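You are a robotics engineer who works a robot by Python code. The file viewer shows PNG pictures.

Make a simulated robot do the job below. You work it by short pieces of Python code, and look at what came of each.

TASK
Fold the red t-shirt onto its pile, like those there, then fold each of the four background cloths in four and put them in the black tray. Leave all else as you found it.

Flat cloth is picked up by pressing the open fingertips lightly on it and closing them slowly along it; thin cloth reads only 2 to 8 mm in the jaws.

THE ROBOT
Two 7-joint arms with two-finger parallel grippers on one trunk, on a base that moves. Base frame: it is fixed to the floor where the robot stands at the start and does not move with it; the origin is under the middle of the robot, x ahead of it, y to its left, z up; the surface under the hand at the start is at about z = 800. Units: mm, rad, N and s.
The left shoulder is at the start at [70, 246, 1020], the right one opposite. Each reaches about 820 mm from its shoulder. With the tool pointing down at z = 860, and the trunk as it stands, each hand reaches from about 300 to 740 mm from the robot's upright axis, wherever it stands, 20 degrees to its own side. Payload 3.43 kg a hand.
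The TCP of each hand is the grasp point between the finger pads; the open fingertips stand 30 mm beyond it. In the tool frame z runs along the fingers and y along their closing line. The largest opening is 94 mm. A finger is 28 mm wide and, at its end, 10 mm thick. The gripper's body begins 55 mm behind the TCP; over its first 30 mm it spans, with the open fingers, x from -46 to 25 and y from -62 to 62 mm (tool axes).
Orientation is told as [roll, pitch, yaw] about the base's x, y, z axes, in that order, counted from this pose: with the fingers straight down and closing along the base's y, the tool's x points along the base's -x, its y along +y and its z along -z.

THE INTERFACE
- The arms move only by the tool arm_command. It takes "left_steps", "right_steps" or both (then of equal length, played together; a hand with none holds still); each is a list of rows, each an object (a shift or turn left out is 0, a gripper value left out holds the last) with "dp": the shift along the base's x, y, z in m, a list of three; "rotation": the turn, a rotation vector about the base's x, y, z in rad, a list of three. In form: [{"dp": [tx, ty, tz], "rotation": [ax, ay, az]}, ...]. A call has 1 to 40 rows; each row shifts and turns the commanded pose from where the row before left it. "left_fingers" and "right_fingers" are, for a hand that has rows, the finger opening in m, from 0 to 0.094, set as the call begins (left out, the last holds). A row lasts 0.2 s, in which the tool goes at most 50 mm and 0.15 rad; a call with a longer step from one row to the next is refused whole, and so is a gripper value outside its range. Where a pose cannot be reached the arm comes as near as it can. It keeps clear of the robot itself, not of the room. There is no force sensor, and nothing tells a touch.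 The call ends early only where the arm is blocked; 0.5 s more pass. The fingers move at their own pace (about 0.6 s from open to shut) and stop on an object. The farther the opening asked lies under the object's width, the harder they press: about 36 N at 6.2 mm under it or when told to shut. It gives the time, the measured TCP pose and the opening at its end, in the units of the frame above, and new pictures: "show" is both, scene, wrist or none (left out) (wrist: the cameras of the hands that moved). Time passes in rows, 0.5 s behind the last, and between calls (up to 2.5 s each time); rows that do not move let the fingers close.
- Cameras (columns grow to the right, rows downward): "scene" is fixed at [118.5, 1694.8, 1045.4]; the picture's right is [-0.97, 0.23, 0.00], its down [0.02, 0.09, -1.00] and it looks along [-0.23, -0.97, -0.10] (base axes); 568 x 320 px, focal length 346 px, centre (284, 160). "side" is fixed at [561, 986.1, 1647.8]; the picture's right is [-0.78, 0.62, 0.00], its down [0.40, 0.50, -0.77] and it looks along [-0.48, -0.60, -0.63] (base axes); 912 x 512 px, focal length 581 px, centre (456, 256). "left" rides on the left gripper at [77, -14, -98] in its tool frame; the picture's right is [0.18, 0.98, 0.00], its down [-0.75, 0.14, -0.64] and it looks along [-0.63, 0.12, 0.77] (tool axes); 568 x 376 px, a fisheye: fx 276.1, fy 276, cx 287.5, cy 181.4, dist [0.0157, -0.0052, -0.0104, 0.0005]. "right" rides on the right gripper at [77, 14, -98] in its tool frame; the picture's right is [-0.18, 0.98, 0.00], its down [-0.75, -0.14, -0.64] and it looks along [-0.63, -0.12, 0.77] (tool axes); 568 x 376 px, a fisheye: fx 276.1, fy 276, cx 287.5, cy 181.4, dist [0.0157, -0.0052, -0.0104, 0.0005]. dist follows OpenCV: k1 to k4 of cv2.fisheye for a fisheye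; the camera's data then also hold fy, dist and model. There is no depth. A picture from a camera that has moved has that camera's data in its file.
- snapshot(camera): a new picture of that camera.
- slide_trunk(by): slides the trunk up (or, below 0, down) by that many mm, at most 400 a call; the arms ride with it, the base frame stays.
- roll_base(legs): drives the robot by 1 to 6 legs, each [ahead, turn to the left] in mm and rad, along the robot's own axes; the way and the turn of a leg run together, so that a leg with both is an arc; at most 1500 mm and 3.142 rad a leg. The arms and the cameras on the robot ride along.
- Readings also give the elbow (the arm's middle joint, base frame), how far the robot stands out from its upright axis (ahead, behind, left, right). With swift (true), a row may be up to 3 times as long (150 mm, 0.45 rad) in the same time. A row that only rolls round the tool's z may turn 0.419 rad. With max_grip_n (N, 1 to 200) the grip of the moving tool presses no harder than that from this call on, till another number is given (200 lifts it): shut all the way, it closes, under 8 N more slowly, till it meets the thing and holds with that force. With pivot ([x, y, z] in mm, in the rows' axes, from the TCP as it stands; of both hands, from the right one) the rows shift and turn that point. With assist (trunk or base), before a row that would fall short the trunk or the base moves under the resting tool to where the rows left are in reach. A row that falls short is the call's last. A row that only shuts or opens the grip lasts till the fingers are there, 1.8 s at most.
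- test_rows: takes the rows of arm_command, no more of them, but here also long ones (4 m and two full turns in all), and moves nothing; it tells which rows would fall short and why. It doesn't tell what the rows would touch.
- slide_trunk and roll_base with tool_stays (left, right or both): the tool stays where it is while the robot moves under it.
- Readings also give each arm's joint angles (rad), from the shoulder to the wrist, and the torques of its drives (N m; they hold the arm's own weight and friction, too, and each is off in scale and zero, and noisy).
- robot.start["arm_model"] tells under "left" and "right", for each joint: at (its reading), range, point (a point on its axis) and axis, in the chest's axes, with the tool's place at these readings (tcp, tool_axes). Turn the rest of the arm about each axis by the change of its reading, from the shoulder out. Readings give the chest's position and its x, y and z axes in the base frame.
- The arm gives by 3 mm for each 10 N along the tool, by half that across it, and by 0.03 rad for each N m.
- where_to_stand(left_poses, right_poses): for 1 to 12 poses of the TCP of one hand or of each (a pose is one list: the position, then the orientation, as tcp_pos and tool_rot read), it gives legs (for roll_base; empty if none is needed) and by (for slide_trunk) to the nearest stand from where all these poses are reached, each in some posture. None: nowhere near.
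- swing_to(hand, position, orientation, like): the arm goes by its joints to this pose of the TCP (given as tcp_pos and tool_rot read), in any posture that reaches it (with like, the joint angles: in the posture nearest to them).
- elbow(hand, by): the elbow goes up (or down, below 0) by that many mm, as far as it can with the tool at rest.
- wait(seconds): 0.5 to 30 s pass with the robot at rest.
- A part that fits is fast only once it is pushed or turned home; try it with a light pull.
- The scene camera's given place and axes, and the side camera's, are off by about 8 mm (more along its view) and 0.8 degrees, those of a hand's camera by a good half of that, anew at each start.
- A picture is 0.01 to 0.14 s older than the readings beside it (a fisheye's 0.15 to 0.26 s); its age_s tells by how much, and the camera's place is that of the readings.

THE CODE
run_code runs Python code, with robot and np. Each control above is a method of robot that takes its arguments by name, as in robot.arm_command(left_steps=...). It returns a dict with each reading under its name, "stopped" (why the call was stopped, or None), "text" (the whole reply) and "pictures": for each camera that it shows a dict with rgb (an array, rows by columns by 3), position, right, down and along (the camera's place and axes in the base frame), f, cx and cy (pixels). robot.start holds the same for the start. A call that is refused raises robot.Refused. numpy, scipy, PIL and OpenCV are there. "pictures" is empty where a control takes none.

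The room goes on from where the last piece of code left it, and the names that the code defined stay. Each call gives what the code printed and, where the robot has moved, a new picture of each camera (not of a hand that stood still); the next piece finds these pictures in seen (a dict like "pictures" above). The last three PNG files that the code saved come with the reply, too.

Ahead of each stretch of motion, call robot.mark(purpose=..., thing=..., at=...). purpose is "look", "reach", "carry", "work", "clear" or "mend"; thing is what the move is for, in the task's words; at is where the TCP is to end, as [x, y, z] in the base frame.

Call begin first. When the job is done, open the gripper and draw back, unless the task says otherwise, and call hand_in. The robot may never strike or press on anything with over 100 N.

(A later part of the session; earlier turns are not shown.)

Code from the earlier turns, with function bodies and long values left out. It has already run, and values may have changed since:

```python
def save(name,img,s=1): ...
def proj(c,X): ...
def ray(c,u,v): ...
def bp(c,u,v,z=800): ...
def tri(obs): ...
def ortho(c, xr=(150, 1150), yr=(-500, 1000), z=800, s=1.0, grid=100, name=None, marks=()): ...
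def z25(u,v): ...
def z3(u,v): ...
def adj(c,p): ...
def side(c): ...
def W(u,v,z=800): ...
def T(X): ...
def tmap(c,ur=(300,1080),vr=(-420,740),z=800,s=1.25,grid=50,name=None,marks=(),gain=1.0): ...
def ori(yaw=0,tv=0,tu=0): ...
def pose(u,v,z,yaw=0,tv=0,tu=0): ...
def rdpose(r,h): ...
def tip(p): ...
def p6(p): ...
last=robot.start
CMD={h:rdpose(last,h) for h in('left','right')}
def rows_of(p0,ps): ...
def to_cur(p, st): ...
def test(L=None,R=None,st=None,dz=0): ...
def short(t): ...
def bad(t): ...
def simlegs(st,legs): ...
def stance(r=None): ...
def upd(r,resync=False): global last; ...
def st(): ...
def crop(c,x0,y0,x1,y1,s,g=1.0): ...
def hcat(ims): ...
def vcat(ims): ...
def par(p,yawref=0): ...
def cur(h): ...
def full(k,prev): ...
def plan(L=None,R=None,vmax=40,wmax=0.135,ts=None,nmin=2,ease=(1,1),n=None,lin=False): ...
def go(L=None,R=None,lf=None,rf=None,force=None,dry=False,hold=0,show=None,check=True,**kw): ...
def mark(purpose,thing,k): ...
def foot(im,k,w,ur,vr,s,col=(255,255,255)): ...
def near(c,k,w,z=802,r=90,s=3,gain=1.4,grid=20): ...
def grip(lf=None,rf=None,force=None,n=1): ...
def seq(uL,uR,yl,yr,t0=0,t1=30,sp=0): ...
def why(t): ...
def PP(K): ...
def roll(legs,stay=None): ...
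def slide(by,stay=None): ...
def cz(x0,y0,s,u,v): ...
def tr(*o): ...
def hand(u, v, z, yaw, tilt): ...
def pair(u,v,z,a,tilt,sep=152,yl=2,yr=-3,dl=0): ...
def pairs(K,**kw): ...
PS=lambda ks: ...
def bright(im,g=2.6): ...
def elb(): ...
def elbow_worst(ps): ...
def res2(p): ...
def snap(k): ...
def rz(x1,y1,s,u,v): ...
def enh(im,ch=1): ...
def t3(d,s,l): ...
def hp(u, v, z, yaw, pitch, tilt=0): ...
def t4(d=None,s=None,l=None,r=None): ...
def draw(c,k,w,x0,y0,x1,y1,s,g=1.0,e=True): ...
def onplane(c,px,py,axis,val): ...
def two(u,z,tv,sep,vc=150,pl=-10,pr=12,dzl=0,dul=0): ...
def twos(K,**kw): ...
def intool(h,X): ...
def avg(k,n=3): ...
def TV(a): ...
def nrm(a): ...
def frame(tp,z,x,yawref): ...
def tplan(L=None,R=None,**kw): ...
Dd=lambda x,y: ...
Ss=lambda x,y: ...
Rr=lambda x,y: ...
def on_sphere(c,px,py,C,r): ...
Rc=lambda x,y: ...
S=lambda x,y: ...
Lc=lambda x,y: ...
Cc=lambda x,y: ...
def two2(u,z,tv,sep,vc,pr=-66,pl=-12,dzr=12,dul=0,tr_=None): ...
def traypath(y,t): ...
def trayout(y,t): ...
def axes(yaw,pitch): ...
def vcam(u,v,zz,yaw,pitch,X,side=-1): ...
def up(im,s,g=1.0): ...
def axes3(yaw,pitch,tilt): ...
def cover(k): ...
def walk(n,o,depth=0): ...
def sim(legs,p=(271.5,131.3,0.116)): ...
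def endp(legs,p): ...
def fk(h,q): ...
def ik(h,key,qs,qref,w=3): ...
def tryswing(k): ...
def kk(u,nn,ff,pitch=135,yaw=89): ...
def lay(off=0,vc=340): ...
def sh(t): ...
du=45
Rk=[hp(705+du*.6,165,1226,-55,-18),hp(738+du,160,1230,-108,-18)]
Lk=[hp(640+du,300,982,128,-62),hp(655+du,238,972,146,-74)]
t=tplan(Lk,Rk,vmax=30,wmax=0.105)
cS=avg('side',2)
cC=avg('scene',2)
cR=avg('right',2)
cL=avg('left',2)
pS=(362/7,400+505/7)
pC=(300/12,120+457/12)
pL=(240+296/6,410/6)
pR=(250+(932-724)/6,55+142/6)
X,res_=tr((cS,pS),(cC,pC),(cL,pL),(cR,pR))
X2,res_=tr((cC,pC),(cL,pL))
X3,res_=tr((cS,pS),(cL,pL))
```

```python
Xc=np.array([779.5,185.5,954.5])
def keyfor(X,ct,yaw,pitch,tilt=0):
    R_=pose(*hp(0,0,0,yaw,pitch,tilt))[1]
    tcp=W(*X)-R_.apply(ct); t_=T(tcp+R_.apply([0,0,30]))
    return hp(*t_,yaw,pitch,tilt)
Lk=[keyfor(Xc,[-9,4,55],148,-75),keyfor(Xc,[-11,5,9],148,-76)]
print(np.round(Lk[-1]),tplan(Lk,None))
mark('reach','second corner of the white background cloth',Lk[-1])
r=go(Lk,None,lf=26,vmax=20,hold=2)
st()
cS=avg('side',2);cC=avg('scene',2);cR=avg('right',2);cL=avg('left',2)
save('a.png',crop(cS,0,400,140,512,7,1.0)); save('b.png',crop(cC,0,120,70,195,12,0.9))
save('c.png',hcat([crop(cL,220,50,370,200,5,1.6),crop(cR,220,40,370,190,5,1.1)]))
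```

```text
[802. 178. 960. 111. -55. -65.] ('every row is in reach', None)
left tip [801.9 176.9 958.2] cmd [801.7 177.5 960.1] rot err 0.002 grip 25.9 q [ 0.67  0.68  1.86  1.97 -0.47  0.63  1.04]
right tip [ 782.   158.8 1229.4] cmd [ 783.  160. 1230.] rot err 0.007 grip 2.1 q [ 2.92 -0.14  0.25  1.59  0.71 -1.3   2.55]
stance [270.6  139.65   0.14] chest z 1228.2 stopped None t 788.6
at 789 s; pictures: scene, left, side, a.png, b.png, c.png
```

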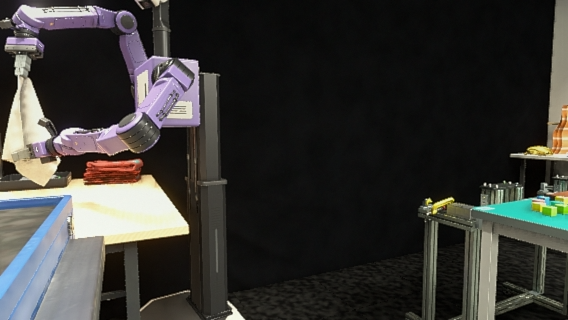

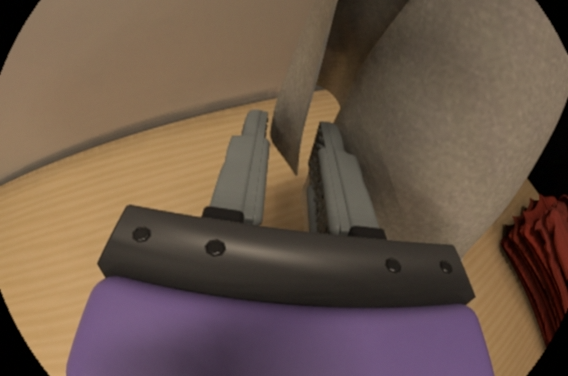

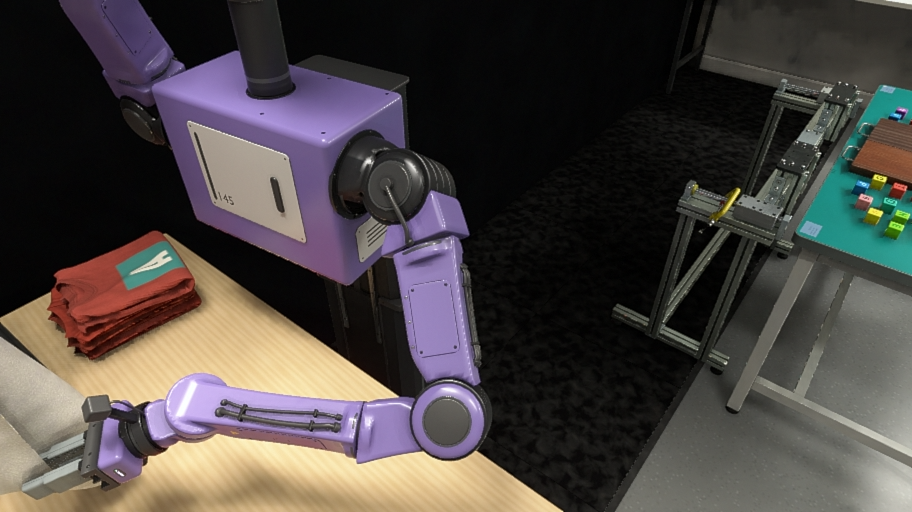

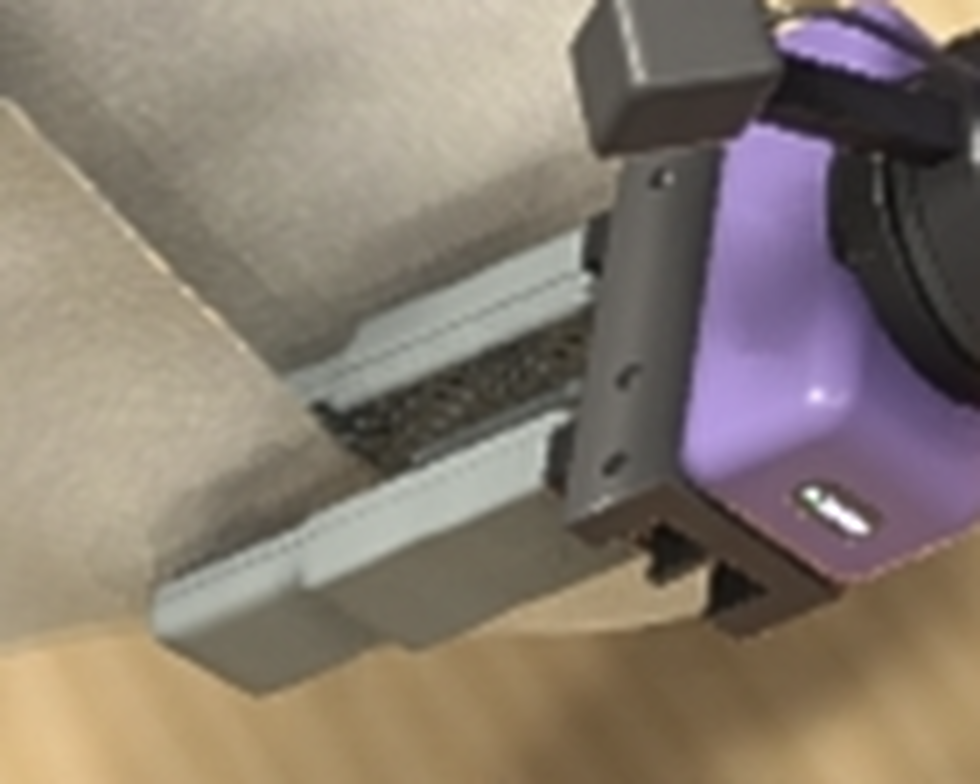

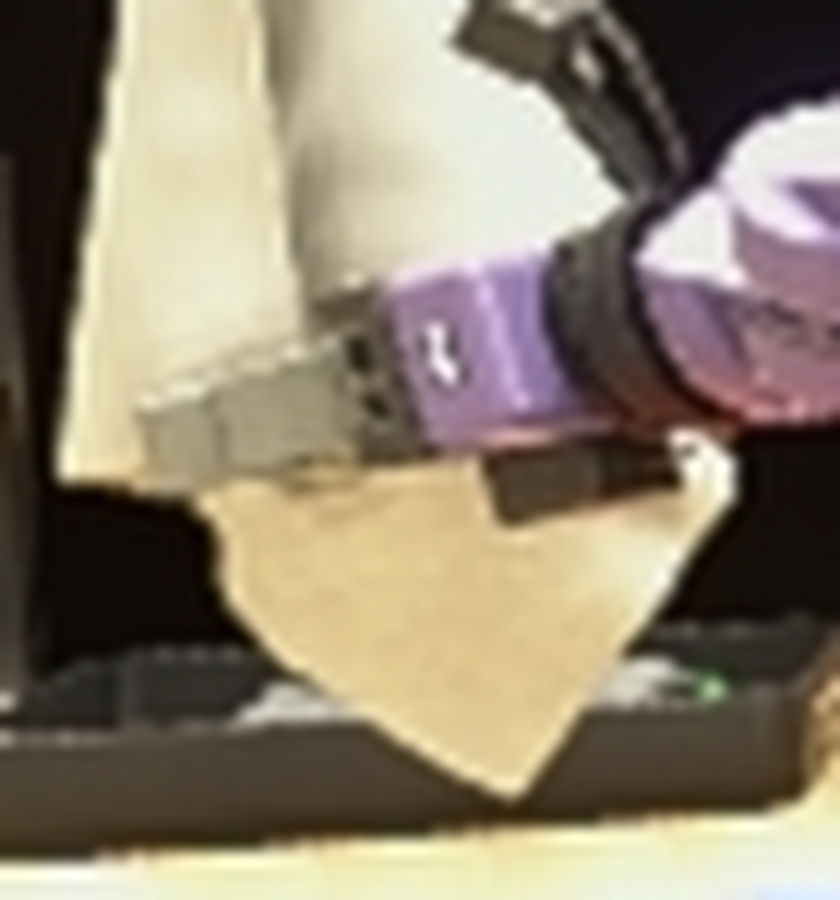

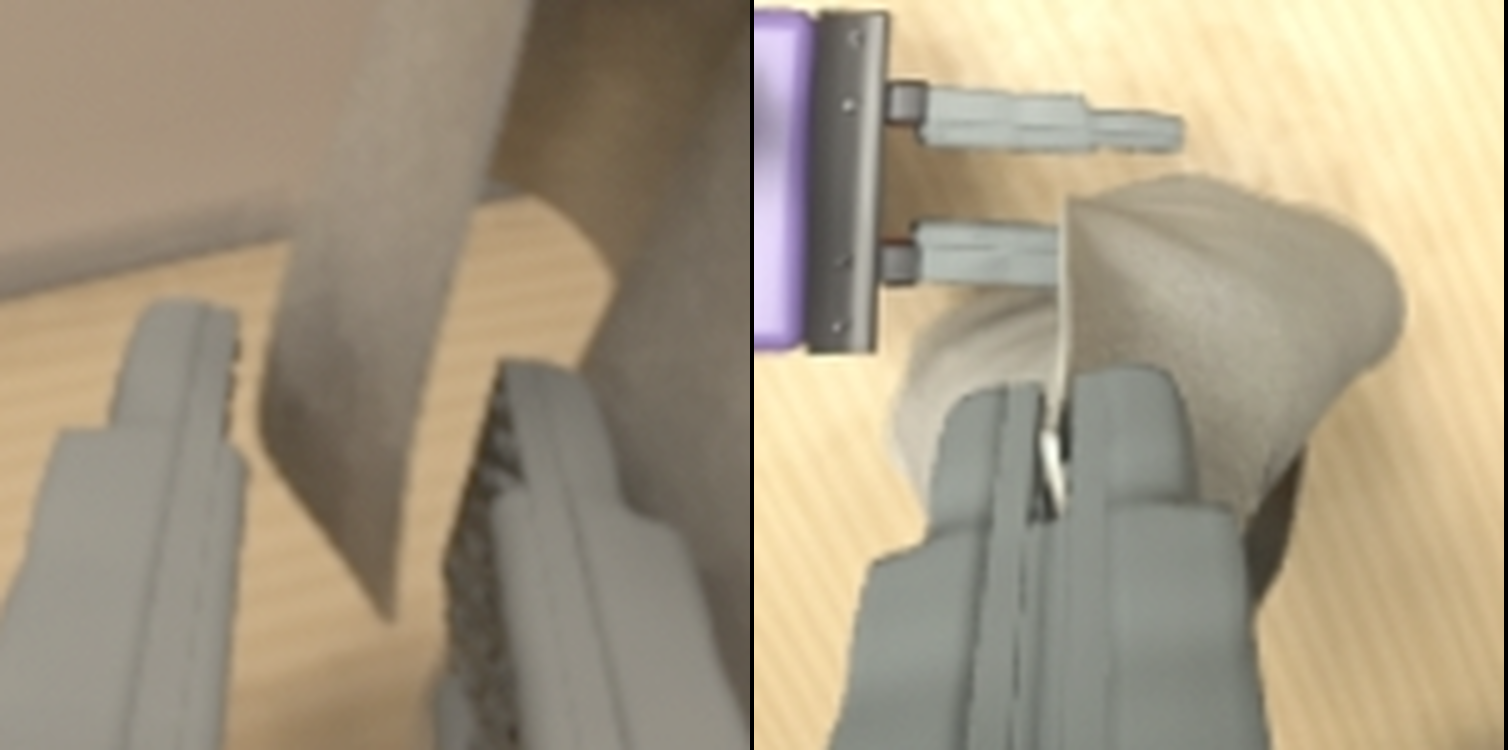

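```python
pL=(298.4,174.4); pR=(282.8,79.6)
X,res_=tr((cL,pL),(cR,pR)); print(X,res_,intool('left',X))
# calibration: where does the left finger's tip corner appear to be by the right camera?
p=rdpose(last,'left')
for nm,pt in (('tip top left',[14,-13,30]),('tip bottom left',[-14,-13,30]),('corner plan',[-11,5,9])):
    P_=p[0]+p[1].apply(pt); print(nm,np.round(proj(cR,P_),1),np.round(proj(cL,P_),1),np.round(proj(cS,P_),1))
print('seen tip R', 220+(1185-754)/5,40+145/5)
cS=avg('side',2);cR=avg('right',2);cL=avg('left',2)
save('c.png',hcat([crop(cL,220,50,370,200,5,1.6),crop(cR,220,40,370,190,5,1.1)]))
```

```text
[775.9 191.6 969.1] [1.8 1.8] [ 3.3  1.3 -1.6]
tip top left [306.3  72.7] [269.8 114.3] [ 18.7 483.9]
tip bottom left [301.5  72.5] [262.3 158.5] [ 35.3 493.4]
corner plan [287.6  83.2] [295.6 183.3] [ 52.3 472.7]
seen tip R 306.2 69.0
at 793 s; pictures: c.png
```

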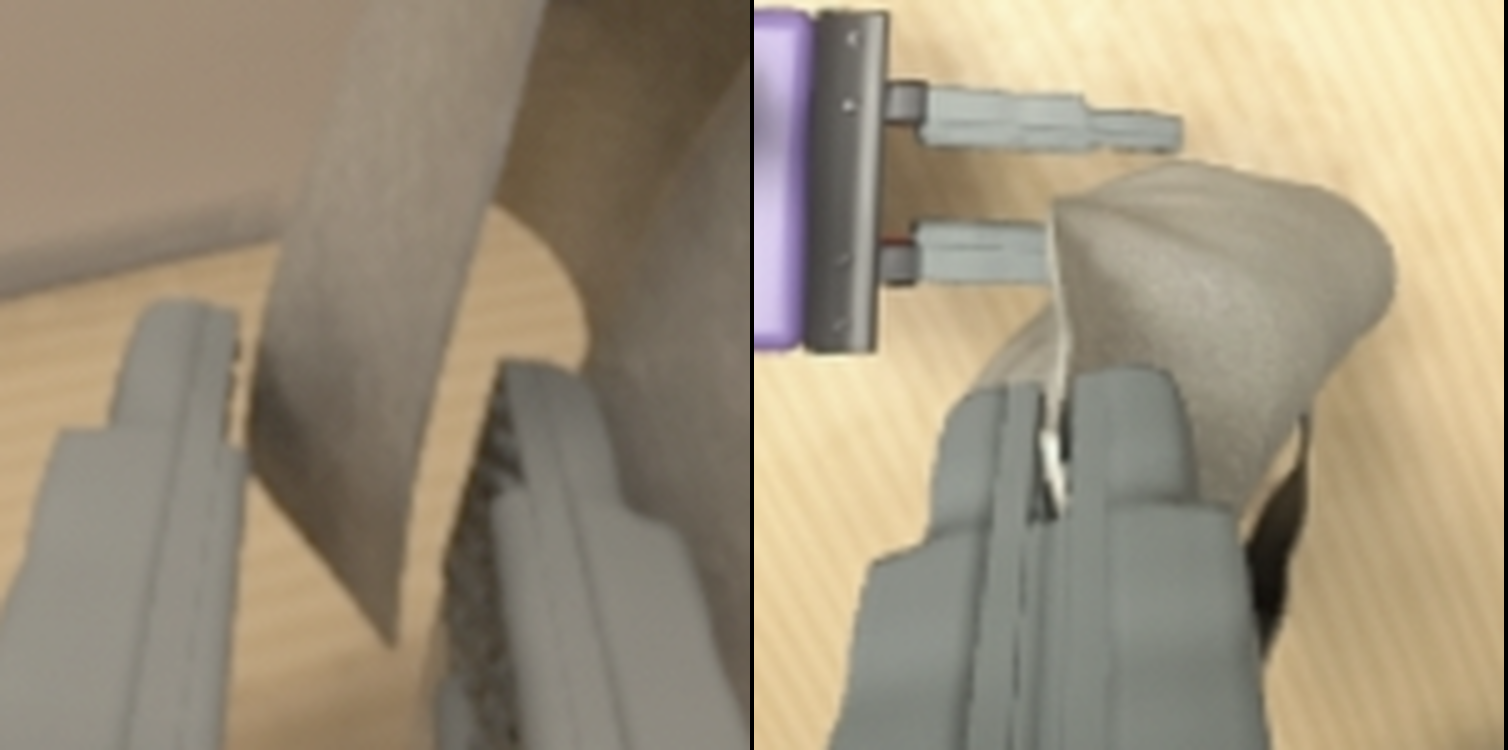

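```python
p=CMD['left']; t_=T(p[0]+p[1].apply([-3,1,30-9.5]))
r=go([hp(*t_,148,-76)],None,vmax=10,hold=1)
cR=avg('right',1);cL=avg('left',1)
im1=hcat([crop(cL,220,50,370,200,4,1.6),crop(cR,220,40,370,190,4,1.1)])
grip(0,None,40,n=4)
st()
cS=avg('side',2);cR=avg('right',2);cL=avg('left',2)
save('c.png',vcat([im1,hcat([crop(cL,220,50,370,200,4,1.6),crop(cR,220,40,370,190,4,1.1)])])); save('a.png',crop(cS,0,400,140,512,7,1.0))
```

```text
left tip [794.1 183.9 957.3] cmd [792.7 182.  959.5] rot err 0.002 grip 2.0 q [ 0.63  0.7   1.89  2.   -0.47  0.62  1.03]
right tip [ 782.1  158.8 1229.4] cmd [ 783.  160. 1230.] rot err 0.006 grip 2.1 q [ 2.92 -0.14  0.25  1.59  0.71 -1.3   2.55]
stance [270.6  139.65   0.14] chest z 1227.0 stopped None t 794.8
at 795 s; pictures: scene, left, side, c.png, a.png
```

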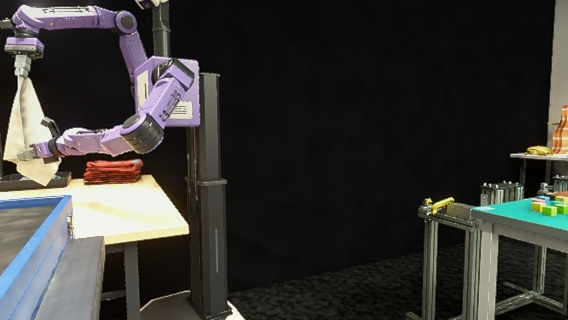

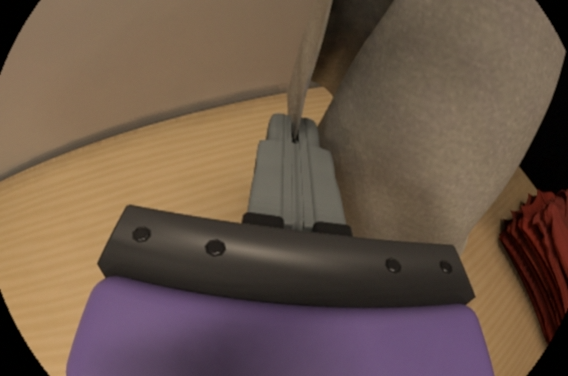

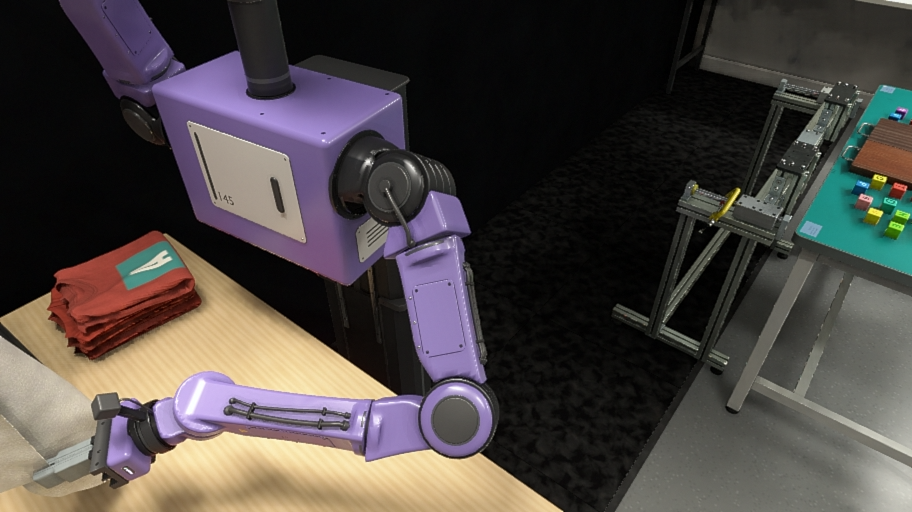

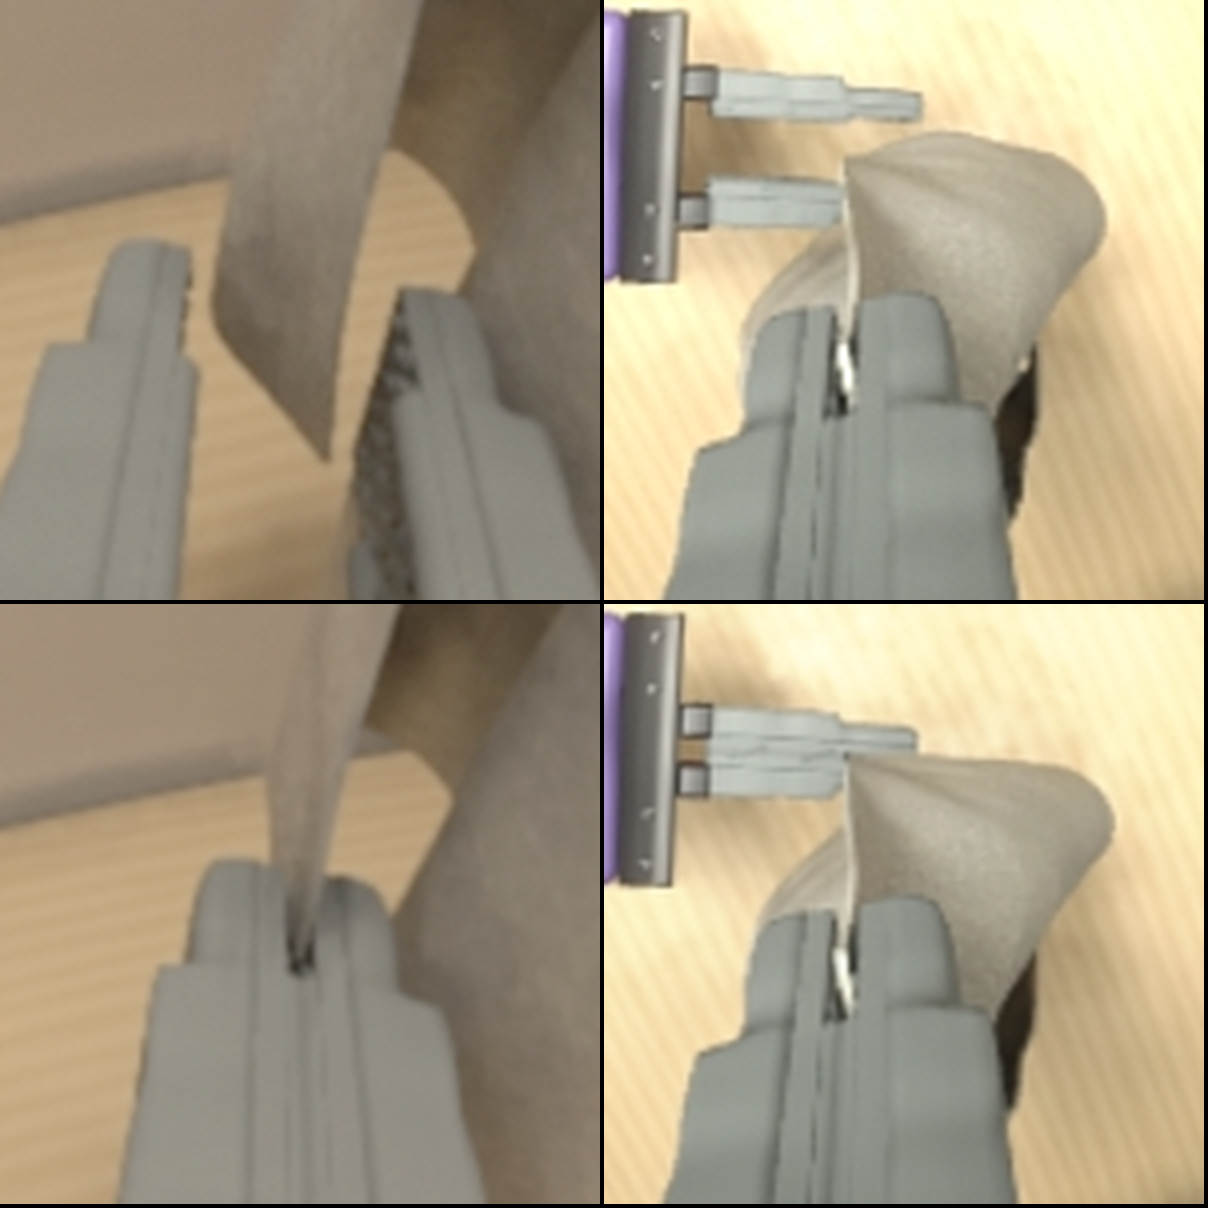

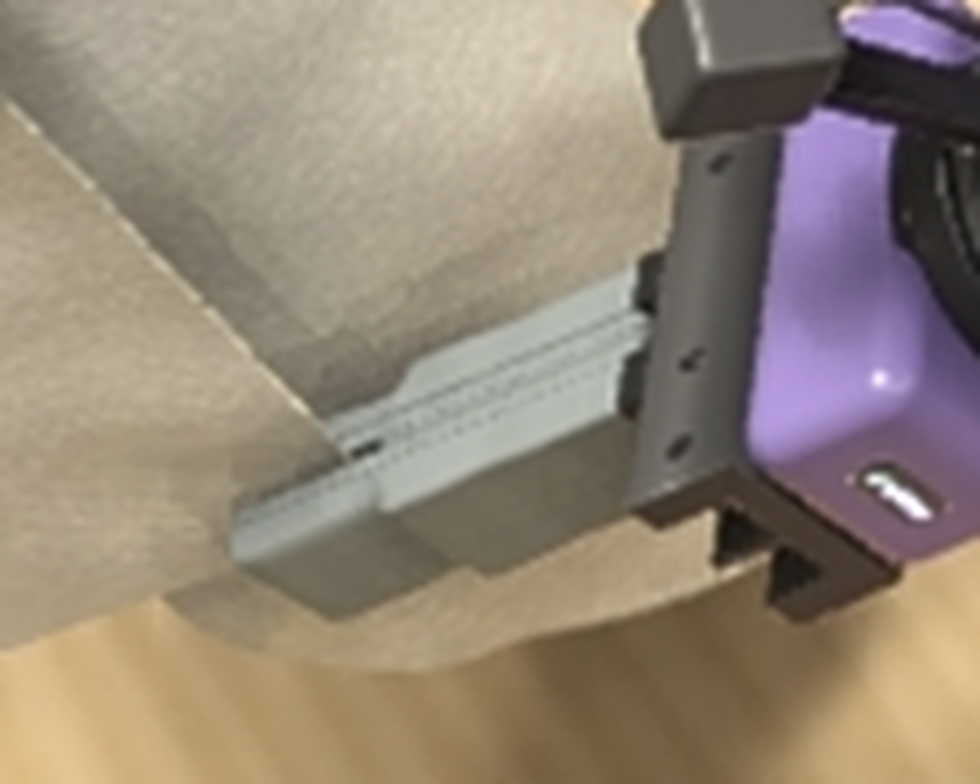

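```python
Ll,Rl=lay(0)
Lk=[hp(778,280,990,124,-58),hp(792,392,1045,99,-36),Ll[0]]
Rk=[hp(785,175,1222,-104,-28),hp(797,198,1186,-97,-46),Rl[0]]
pl=plan(Lk,Rk,vmax=32)
print([round(float(np.linalg.norm(tip(a)-tip(b)))) for a,b in zip(pl['left'][0],pl['right'][0])])
t=tplan(Lk,Rk,vmax=32); print(t)
t2=tplan(Lk+Ll[1:],Rk+Rl[1:]); print(t2)
if 'every row' in t[0] and 'every row' in t2[0] and t[1]>-366:
    mark('work','white background cloth: spread it',Lk[-1])
    r=go(Lk,Rk,vmax=32,hold=3)
    st(); elb()
```

```text
[270, 267, 263, 259, 256, 253, 249, 245, 242, 240, 239, 239, 242, 246, 250]
('every row is in reach', -258)
('right hand would fall short: row 26 (row 26: joint 4 at its end (1 is at the shoulder); short by 26.0 mm and 0.052 rad; another posture of the arm reaches the last pose; with assist the robot looks for a place from which the rows are in reach)', -325)
at 796 s; pictures: scene, side
```

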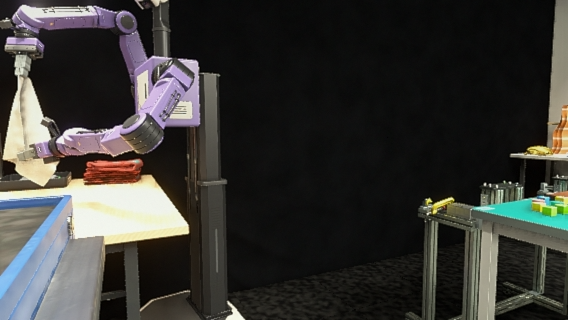

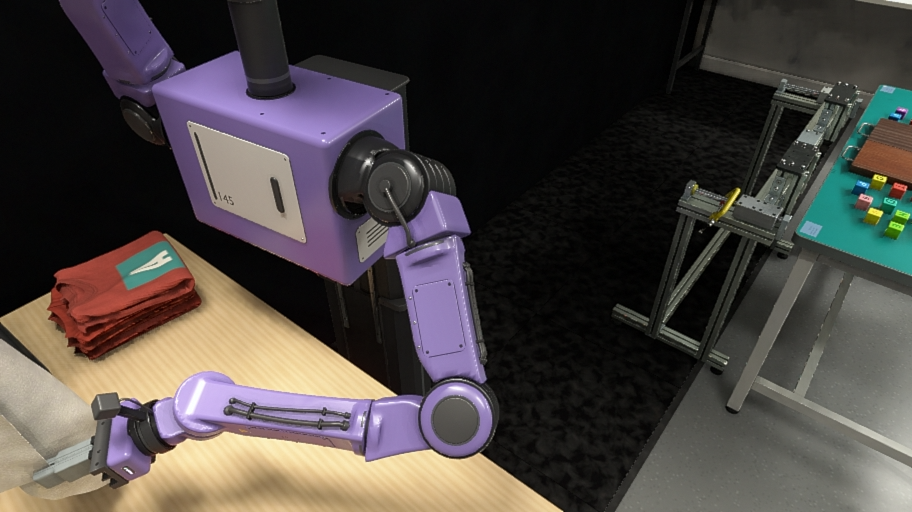

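```python
mark('work','white background cloth: spread it',Lk[-1])
r=go(Lk,Rk,vmax=32,hold=3)
st(); elb()
```

```text
left tip [ 816.1  466.5 1107.9] cmd [ 815.  465. 1108.] rot err 0.002 grip 2.0 q [ 2.46  0.12  0.    1.3   0.52 -1.42  1.72]
right tip [ 813.3  213.3 1119.5] cmd [ 815.  215. 1120.] rot err 0.009 grip 2.1 q [ 2.27  0.5   0.59  1.72  0.87 -0.74  1.35]
stance [270.6  139.65   0.14] chest z 1226.6 stopped None t 799.7
elbows [ 502.  453. 1429.] [ 607. -190. 1375.]
at 800 s; pictures: scene, right, left, side
```

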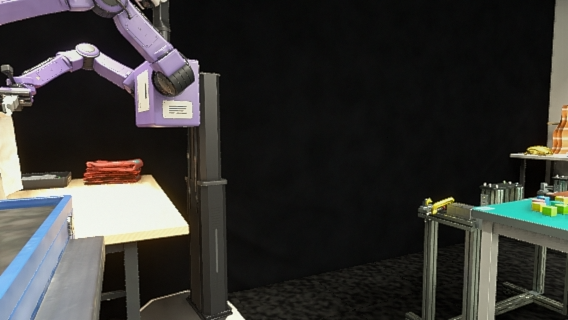

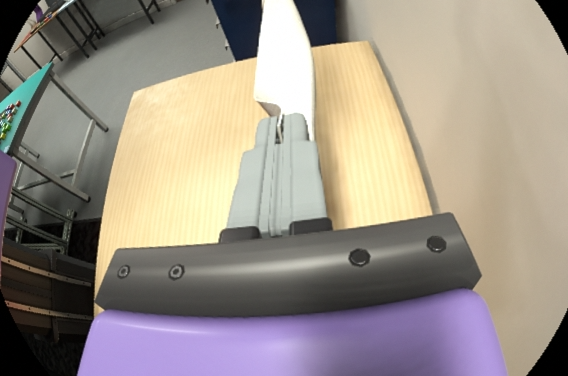

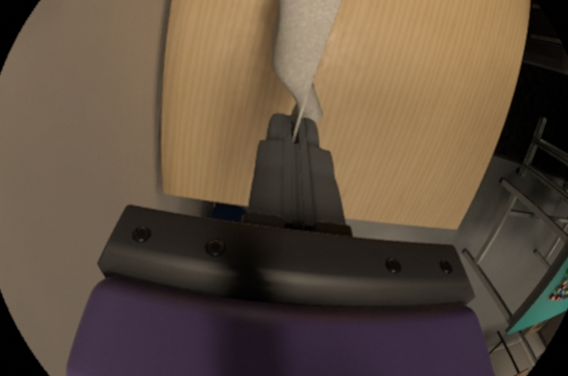

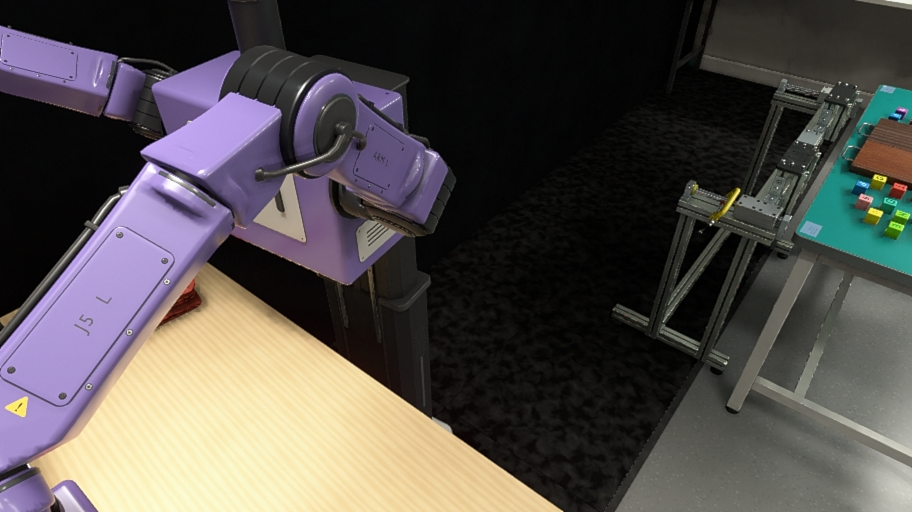

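```python
cC=avg('scene',2);cR=avg('right',2);cL=avg('left',2)
save('c.png',hcat([crop(cL,220,0,370,170,4,1.4),crop(cR,220,0,370,170,4,0.8),crop(cC,0,70,60,210,680/140,0.9)]))
def lay2(du=0,dz=0,vc=340,pr=-66,sep=265):
    K=[(755+du*.3,1072,3,262),(660+du*.7,1035,10,sep),(585+du,975+dz,18,sep),(520+du,930+dz,27,sep)]
    P_=[two2(*k,vc,pr=pr) for k in K]
    return [p[0] for p in P_],[p[1] for p in P_]
def fold2(du=0,vc=340,sep=265,uend=685):
    P_=[two2(565+du,914,30,sep,vc),two2(625+du,870,33,sep,vc,pr=-62),two2(uend+du,815,39,sep,vc,pr=-55,dzr=16,dul=6,tr_=32)]
    return [p[0] for p in P_],[p[1] for p in P_]
for du in (0,15,30):
  for vc in (340,355):
    A=lay2(du,0,vc); B=fold2(du,vc)
    t=tplan(A[0],A[1],vmax=30); t2=tplan(A[0]+B[0],A[1]+B[1]); print(du,vc,sh(t),t[1],'|',sh(t2),t2[1])
```

```text
0 340 OK -325 | right hand would fall short: row 11 (row 11: joint 4 at its end (1 is at the shoulder); short by 37.0 mm and 0.07 rad; a -326
0 355 OK -312 | OK -312
15 340 OK -324 | OK -325
15 355 OK -311 | OK -312
30 340 OK -323 | OK -324
30 355 OK -310 | OK -311
at 803 s; pictures: scene, side, c.png
```

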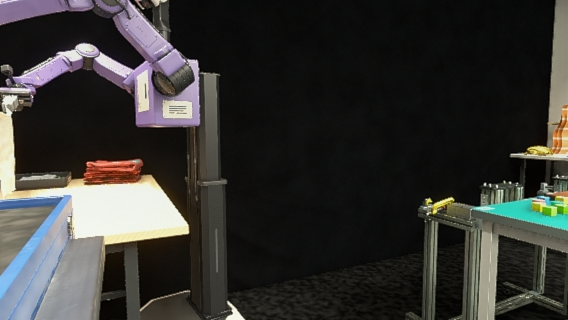

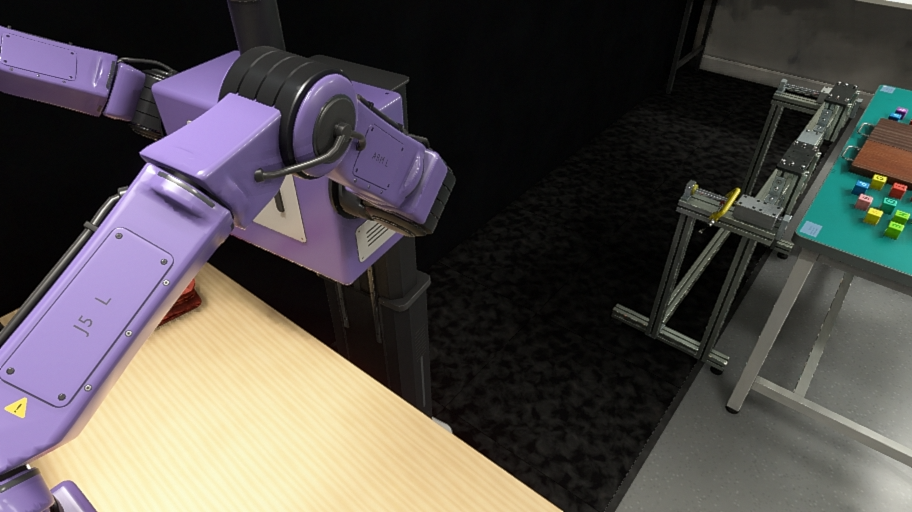

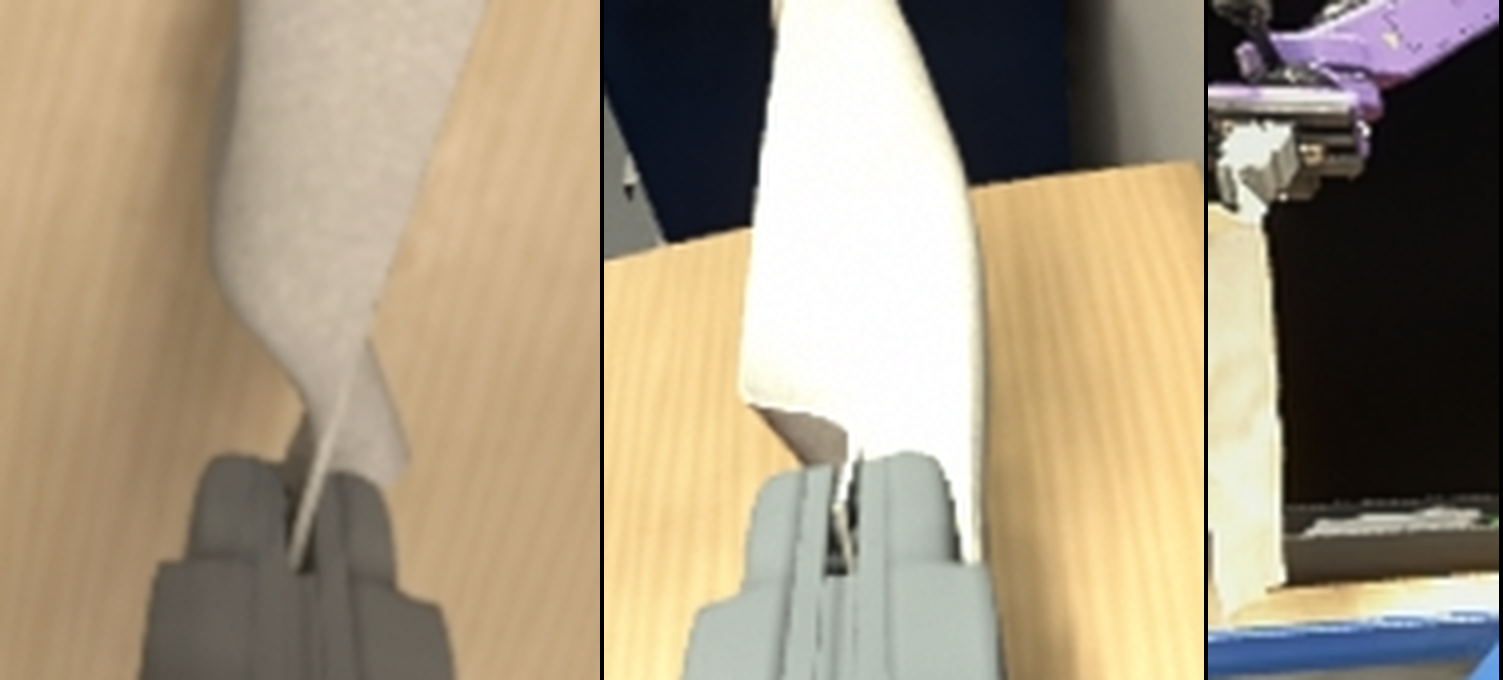

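```python
du=10; vc=348; sep=266
A=lay2(du,0,vc,sep=sep); B=fold2(du,vc,sep=sep)
t=tplan(A[0],A[1],vmax=30); t2=tplan(A[0]+B[0],A[1]+B[1]); print(sh(t),t[1],'|',sh(t2),t2[1])
if sh(t)=='OK' and sh(t2)=='OK':
    mark('work','white background cloth: lay its lower half on the table',A[0][-1])
    r=go(A[0],A[1],vmax=30,hold=1)
    st(); elb()
    cS=avg('side',2);cR=avg('right',2);cL=avg('left',2)
    save('a.png',tmap(cL,ur=(450,850),vr=(150,560),z=802,s=2,grid=50,gain=1.5)); save('b.png',tmap(cR,ur=(450,850),vr=(150,560),z=802,s=2,grid=50)); save('c.png',tmap(cS,ur=(450,850),vr=(150,560),z=802,s=2,grid=50))
```

```text
OK -318 | OK -319
left tip [530.7 480.9 929.5] cmd [530. 481. 930.] rot err 0.004 grip 2.0 q [ 2.44  0.15 -0.2   2.09  0.31 -0.99  1.44]
right tip [528.  216.  943.6] cmd [530. 215. 942.] rot err 0.005 grip 2.1 q [ 0.68  1.03  1.45  2.49 -0.42  0.47  0.34]
stance [270.6  139.65   0.14] chest z 1226.6 stopped None t 806.0
elbows [ 501.  469. 1424.] [ 513. -316. 1091.]
at 806 s; pictures: scene, right, left, side, a.png, b.png, c.png
```

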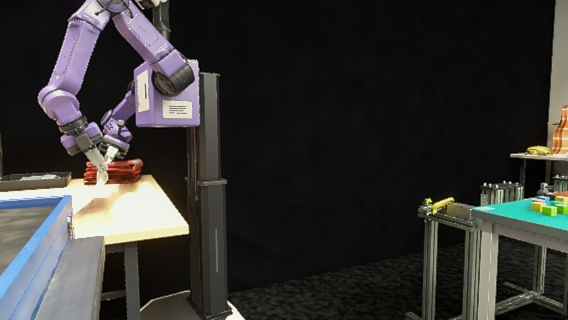

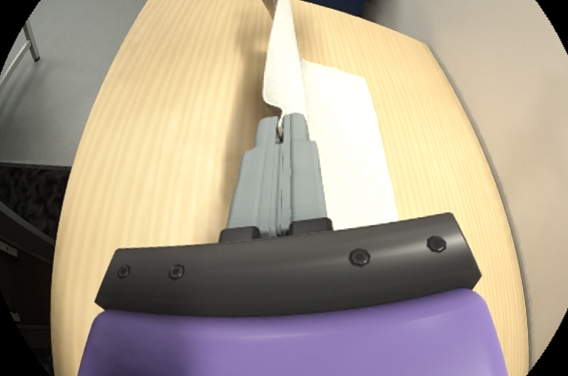

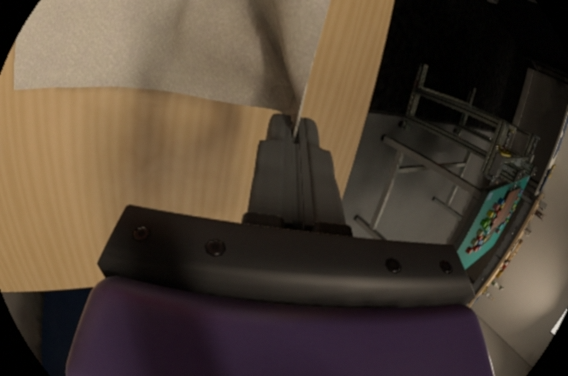

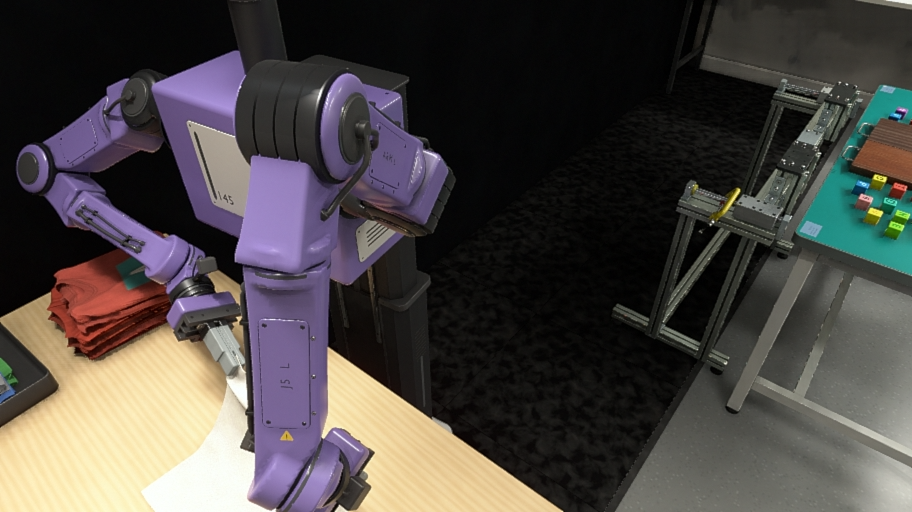

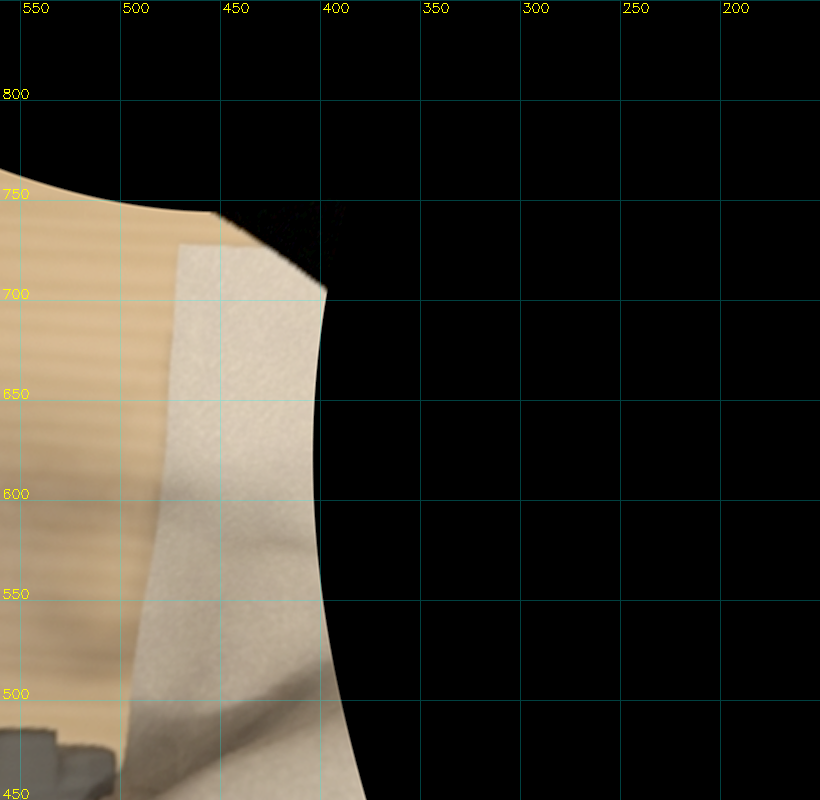

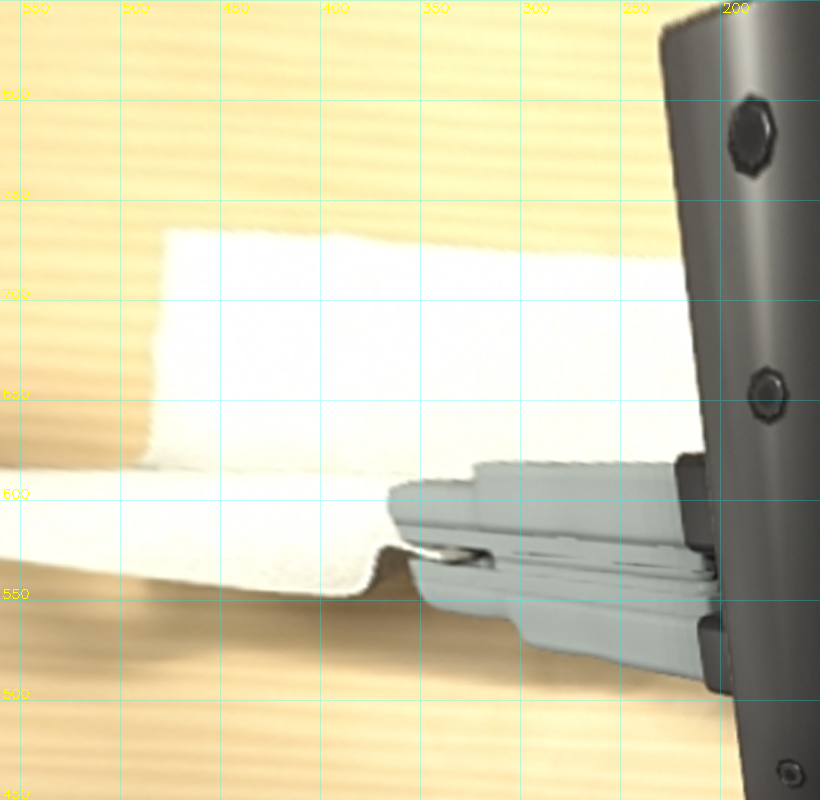

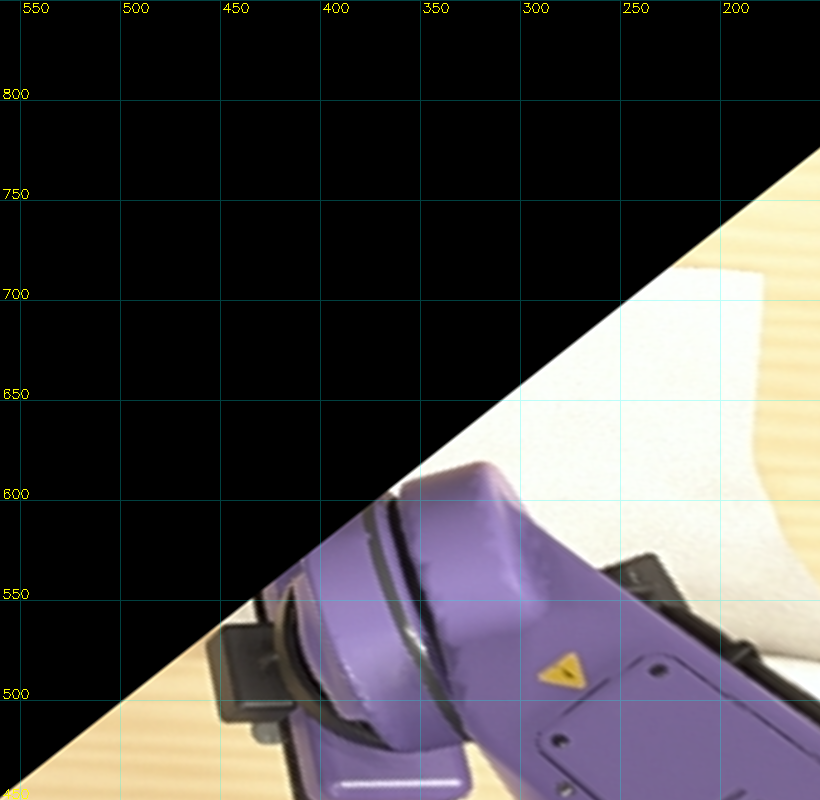

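```python
P_=[two2(572,914,30,266,344,dul=4),two2(628,870,33,266,338,pr=-62,dul=10),two2(682,816,39,266,333,pr=-55,dzr=16,dul=19,tr_=32)]
Lk=[p[0] for p in P_]; Rk=[p[1] for p in P_]
t=tplan(Lk,Rk,vmax=24); print(t)
if sh(t)=='OK' and t[1]>-366:
    mark('work','white background cloth: first fold',Lk[-1])
    r=go(Lk,Rk,vmax=24,hold=1)
    st(); elb()
    cS=avg('side',2);cR=avg('right',2);cL=avg('left',2)
    save('a.png',hcat([crop(cL,130,0,440,230,2.4,1.5),crop(cR,130,0,440,230,2.4,0.9)])); save('b.png',hcat([tmap(cL,ur=(520,800),vr=(330,540),z=802,s=3,grid=50,gain=1.5),tmap(cR,ur=(520,800),vr=(140,420),z=802,s=3,grid=50,gain=.9)])); save('c.png',crop(cS,60,380,300,512,4))
```

```text
('every row is in reach', -318)
left tip [701.3 466.6 814.4] cmd [701. 466. 816.] rot err 0.004 grip 2.0 q [ 1.57  0.09  0.01  0.79  0.62 -1.79  1.95]
right tip [682.1 198.9 832.7] cmd [682. 200. 832.] rot err 0.004 grip 2.1 q [ 0.85  0.87  1.43  1.98 -0.3   0.28  0.43]
stance [270.6  139.65   0.14] chest z 1226.6 stopped None t 809.0
elbows [ 588.  455. 1198.] [ 556. -277. 1085.]
at 809 s; pictures: scene, right, left, side, a.png, b.png, c.png
```

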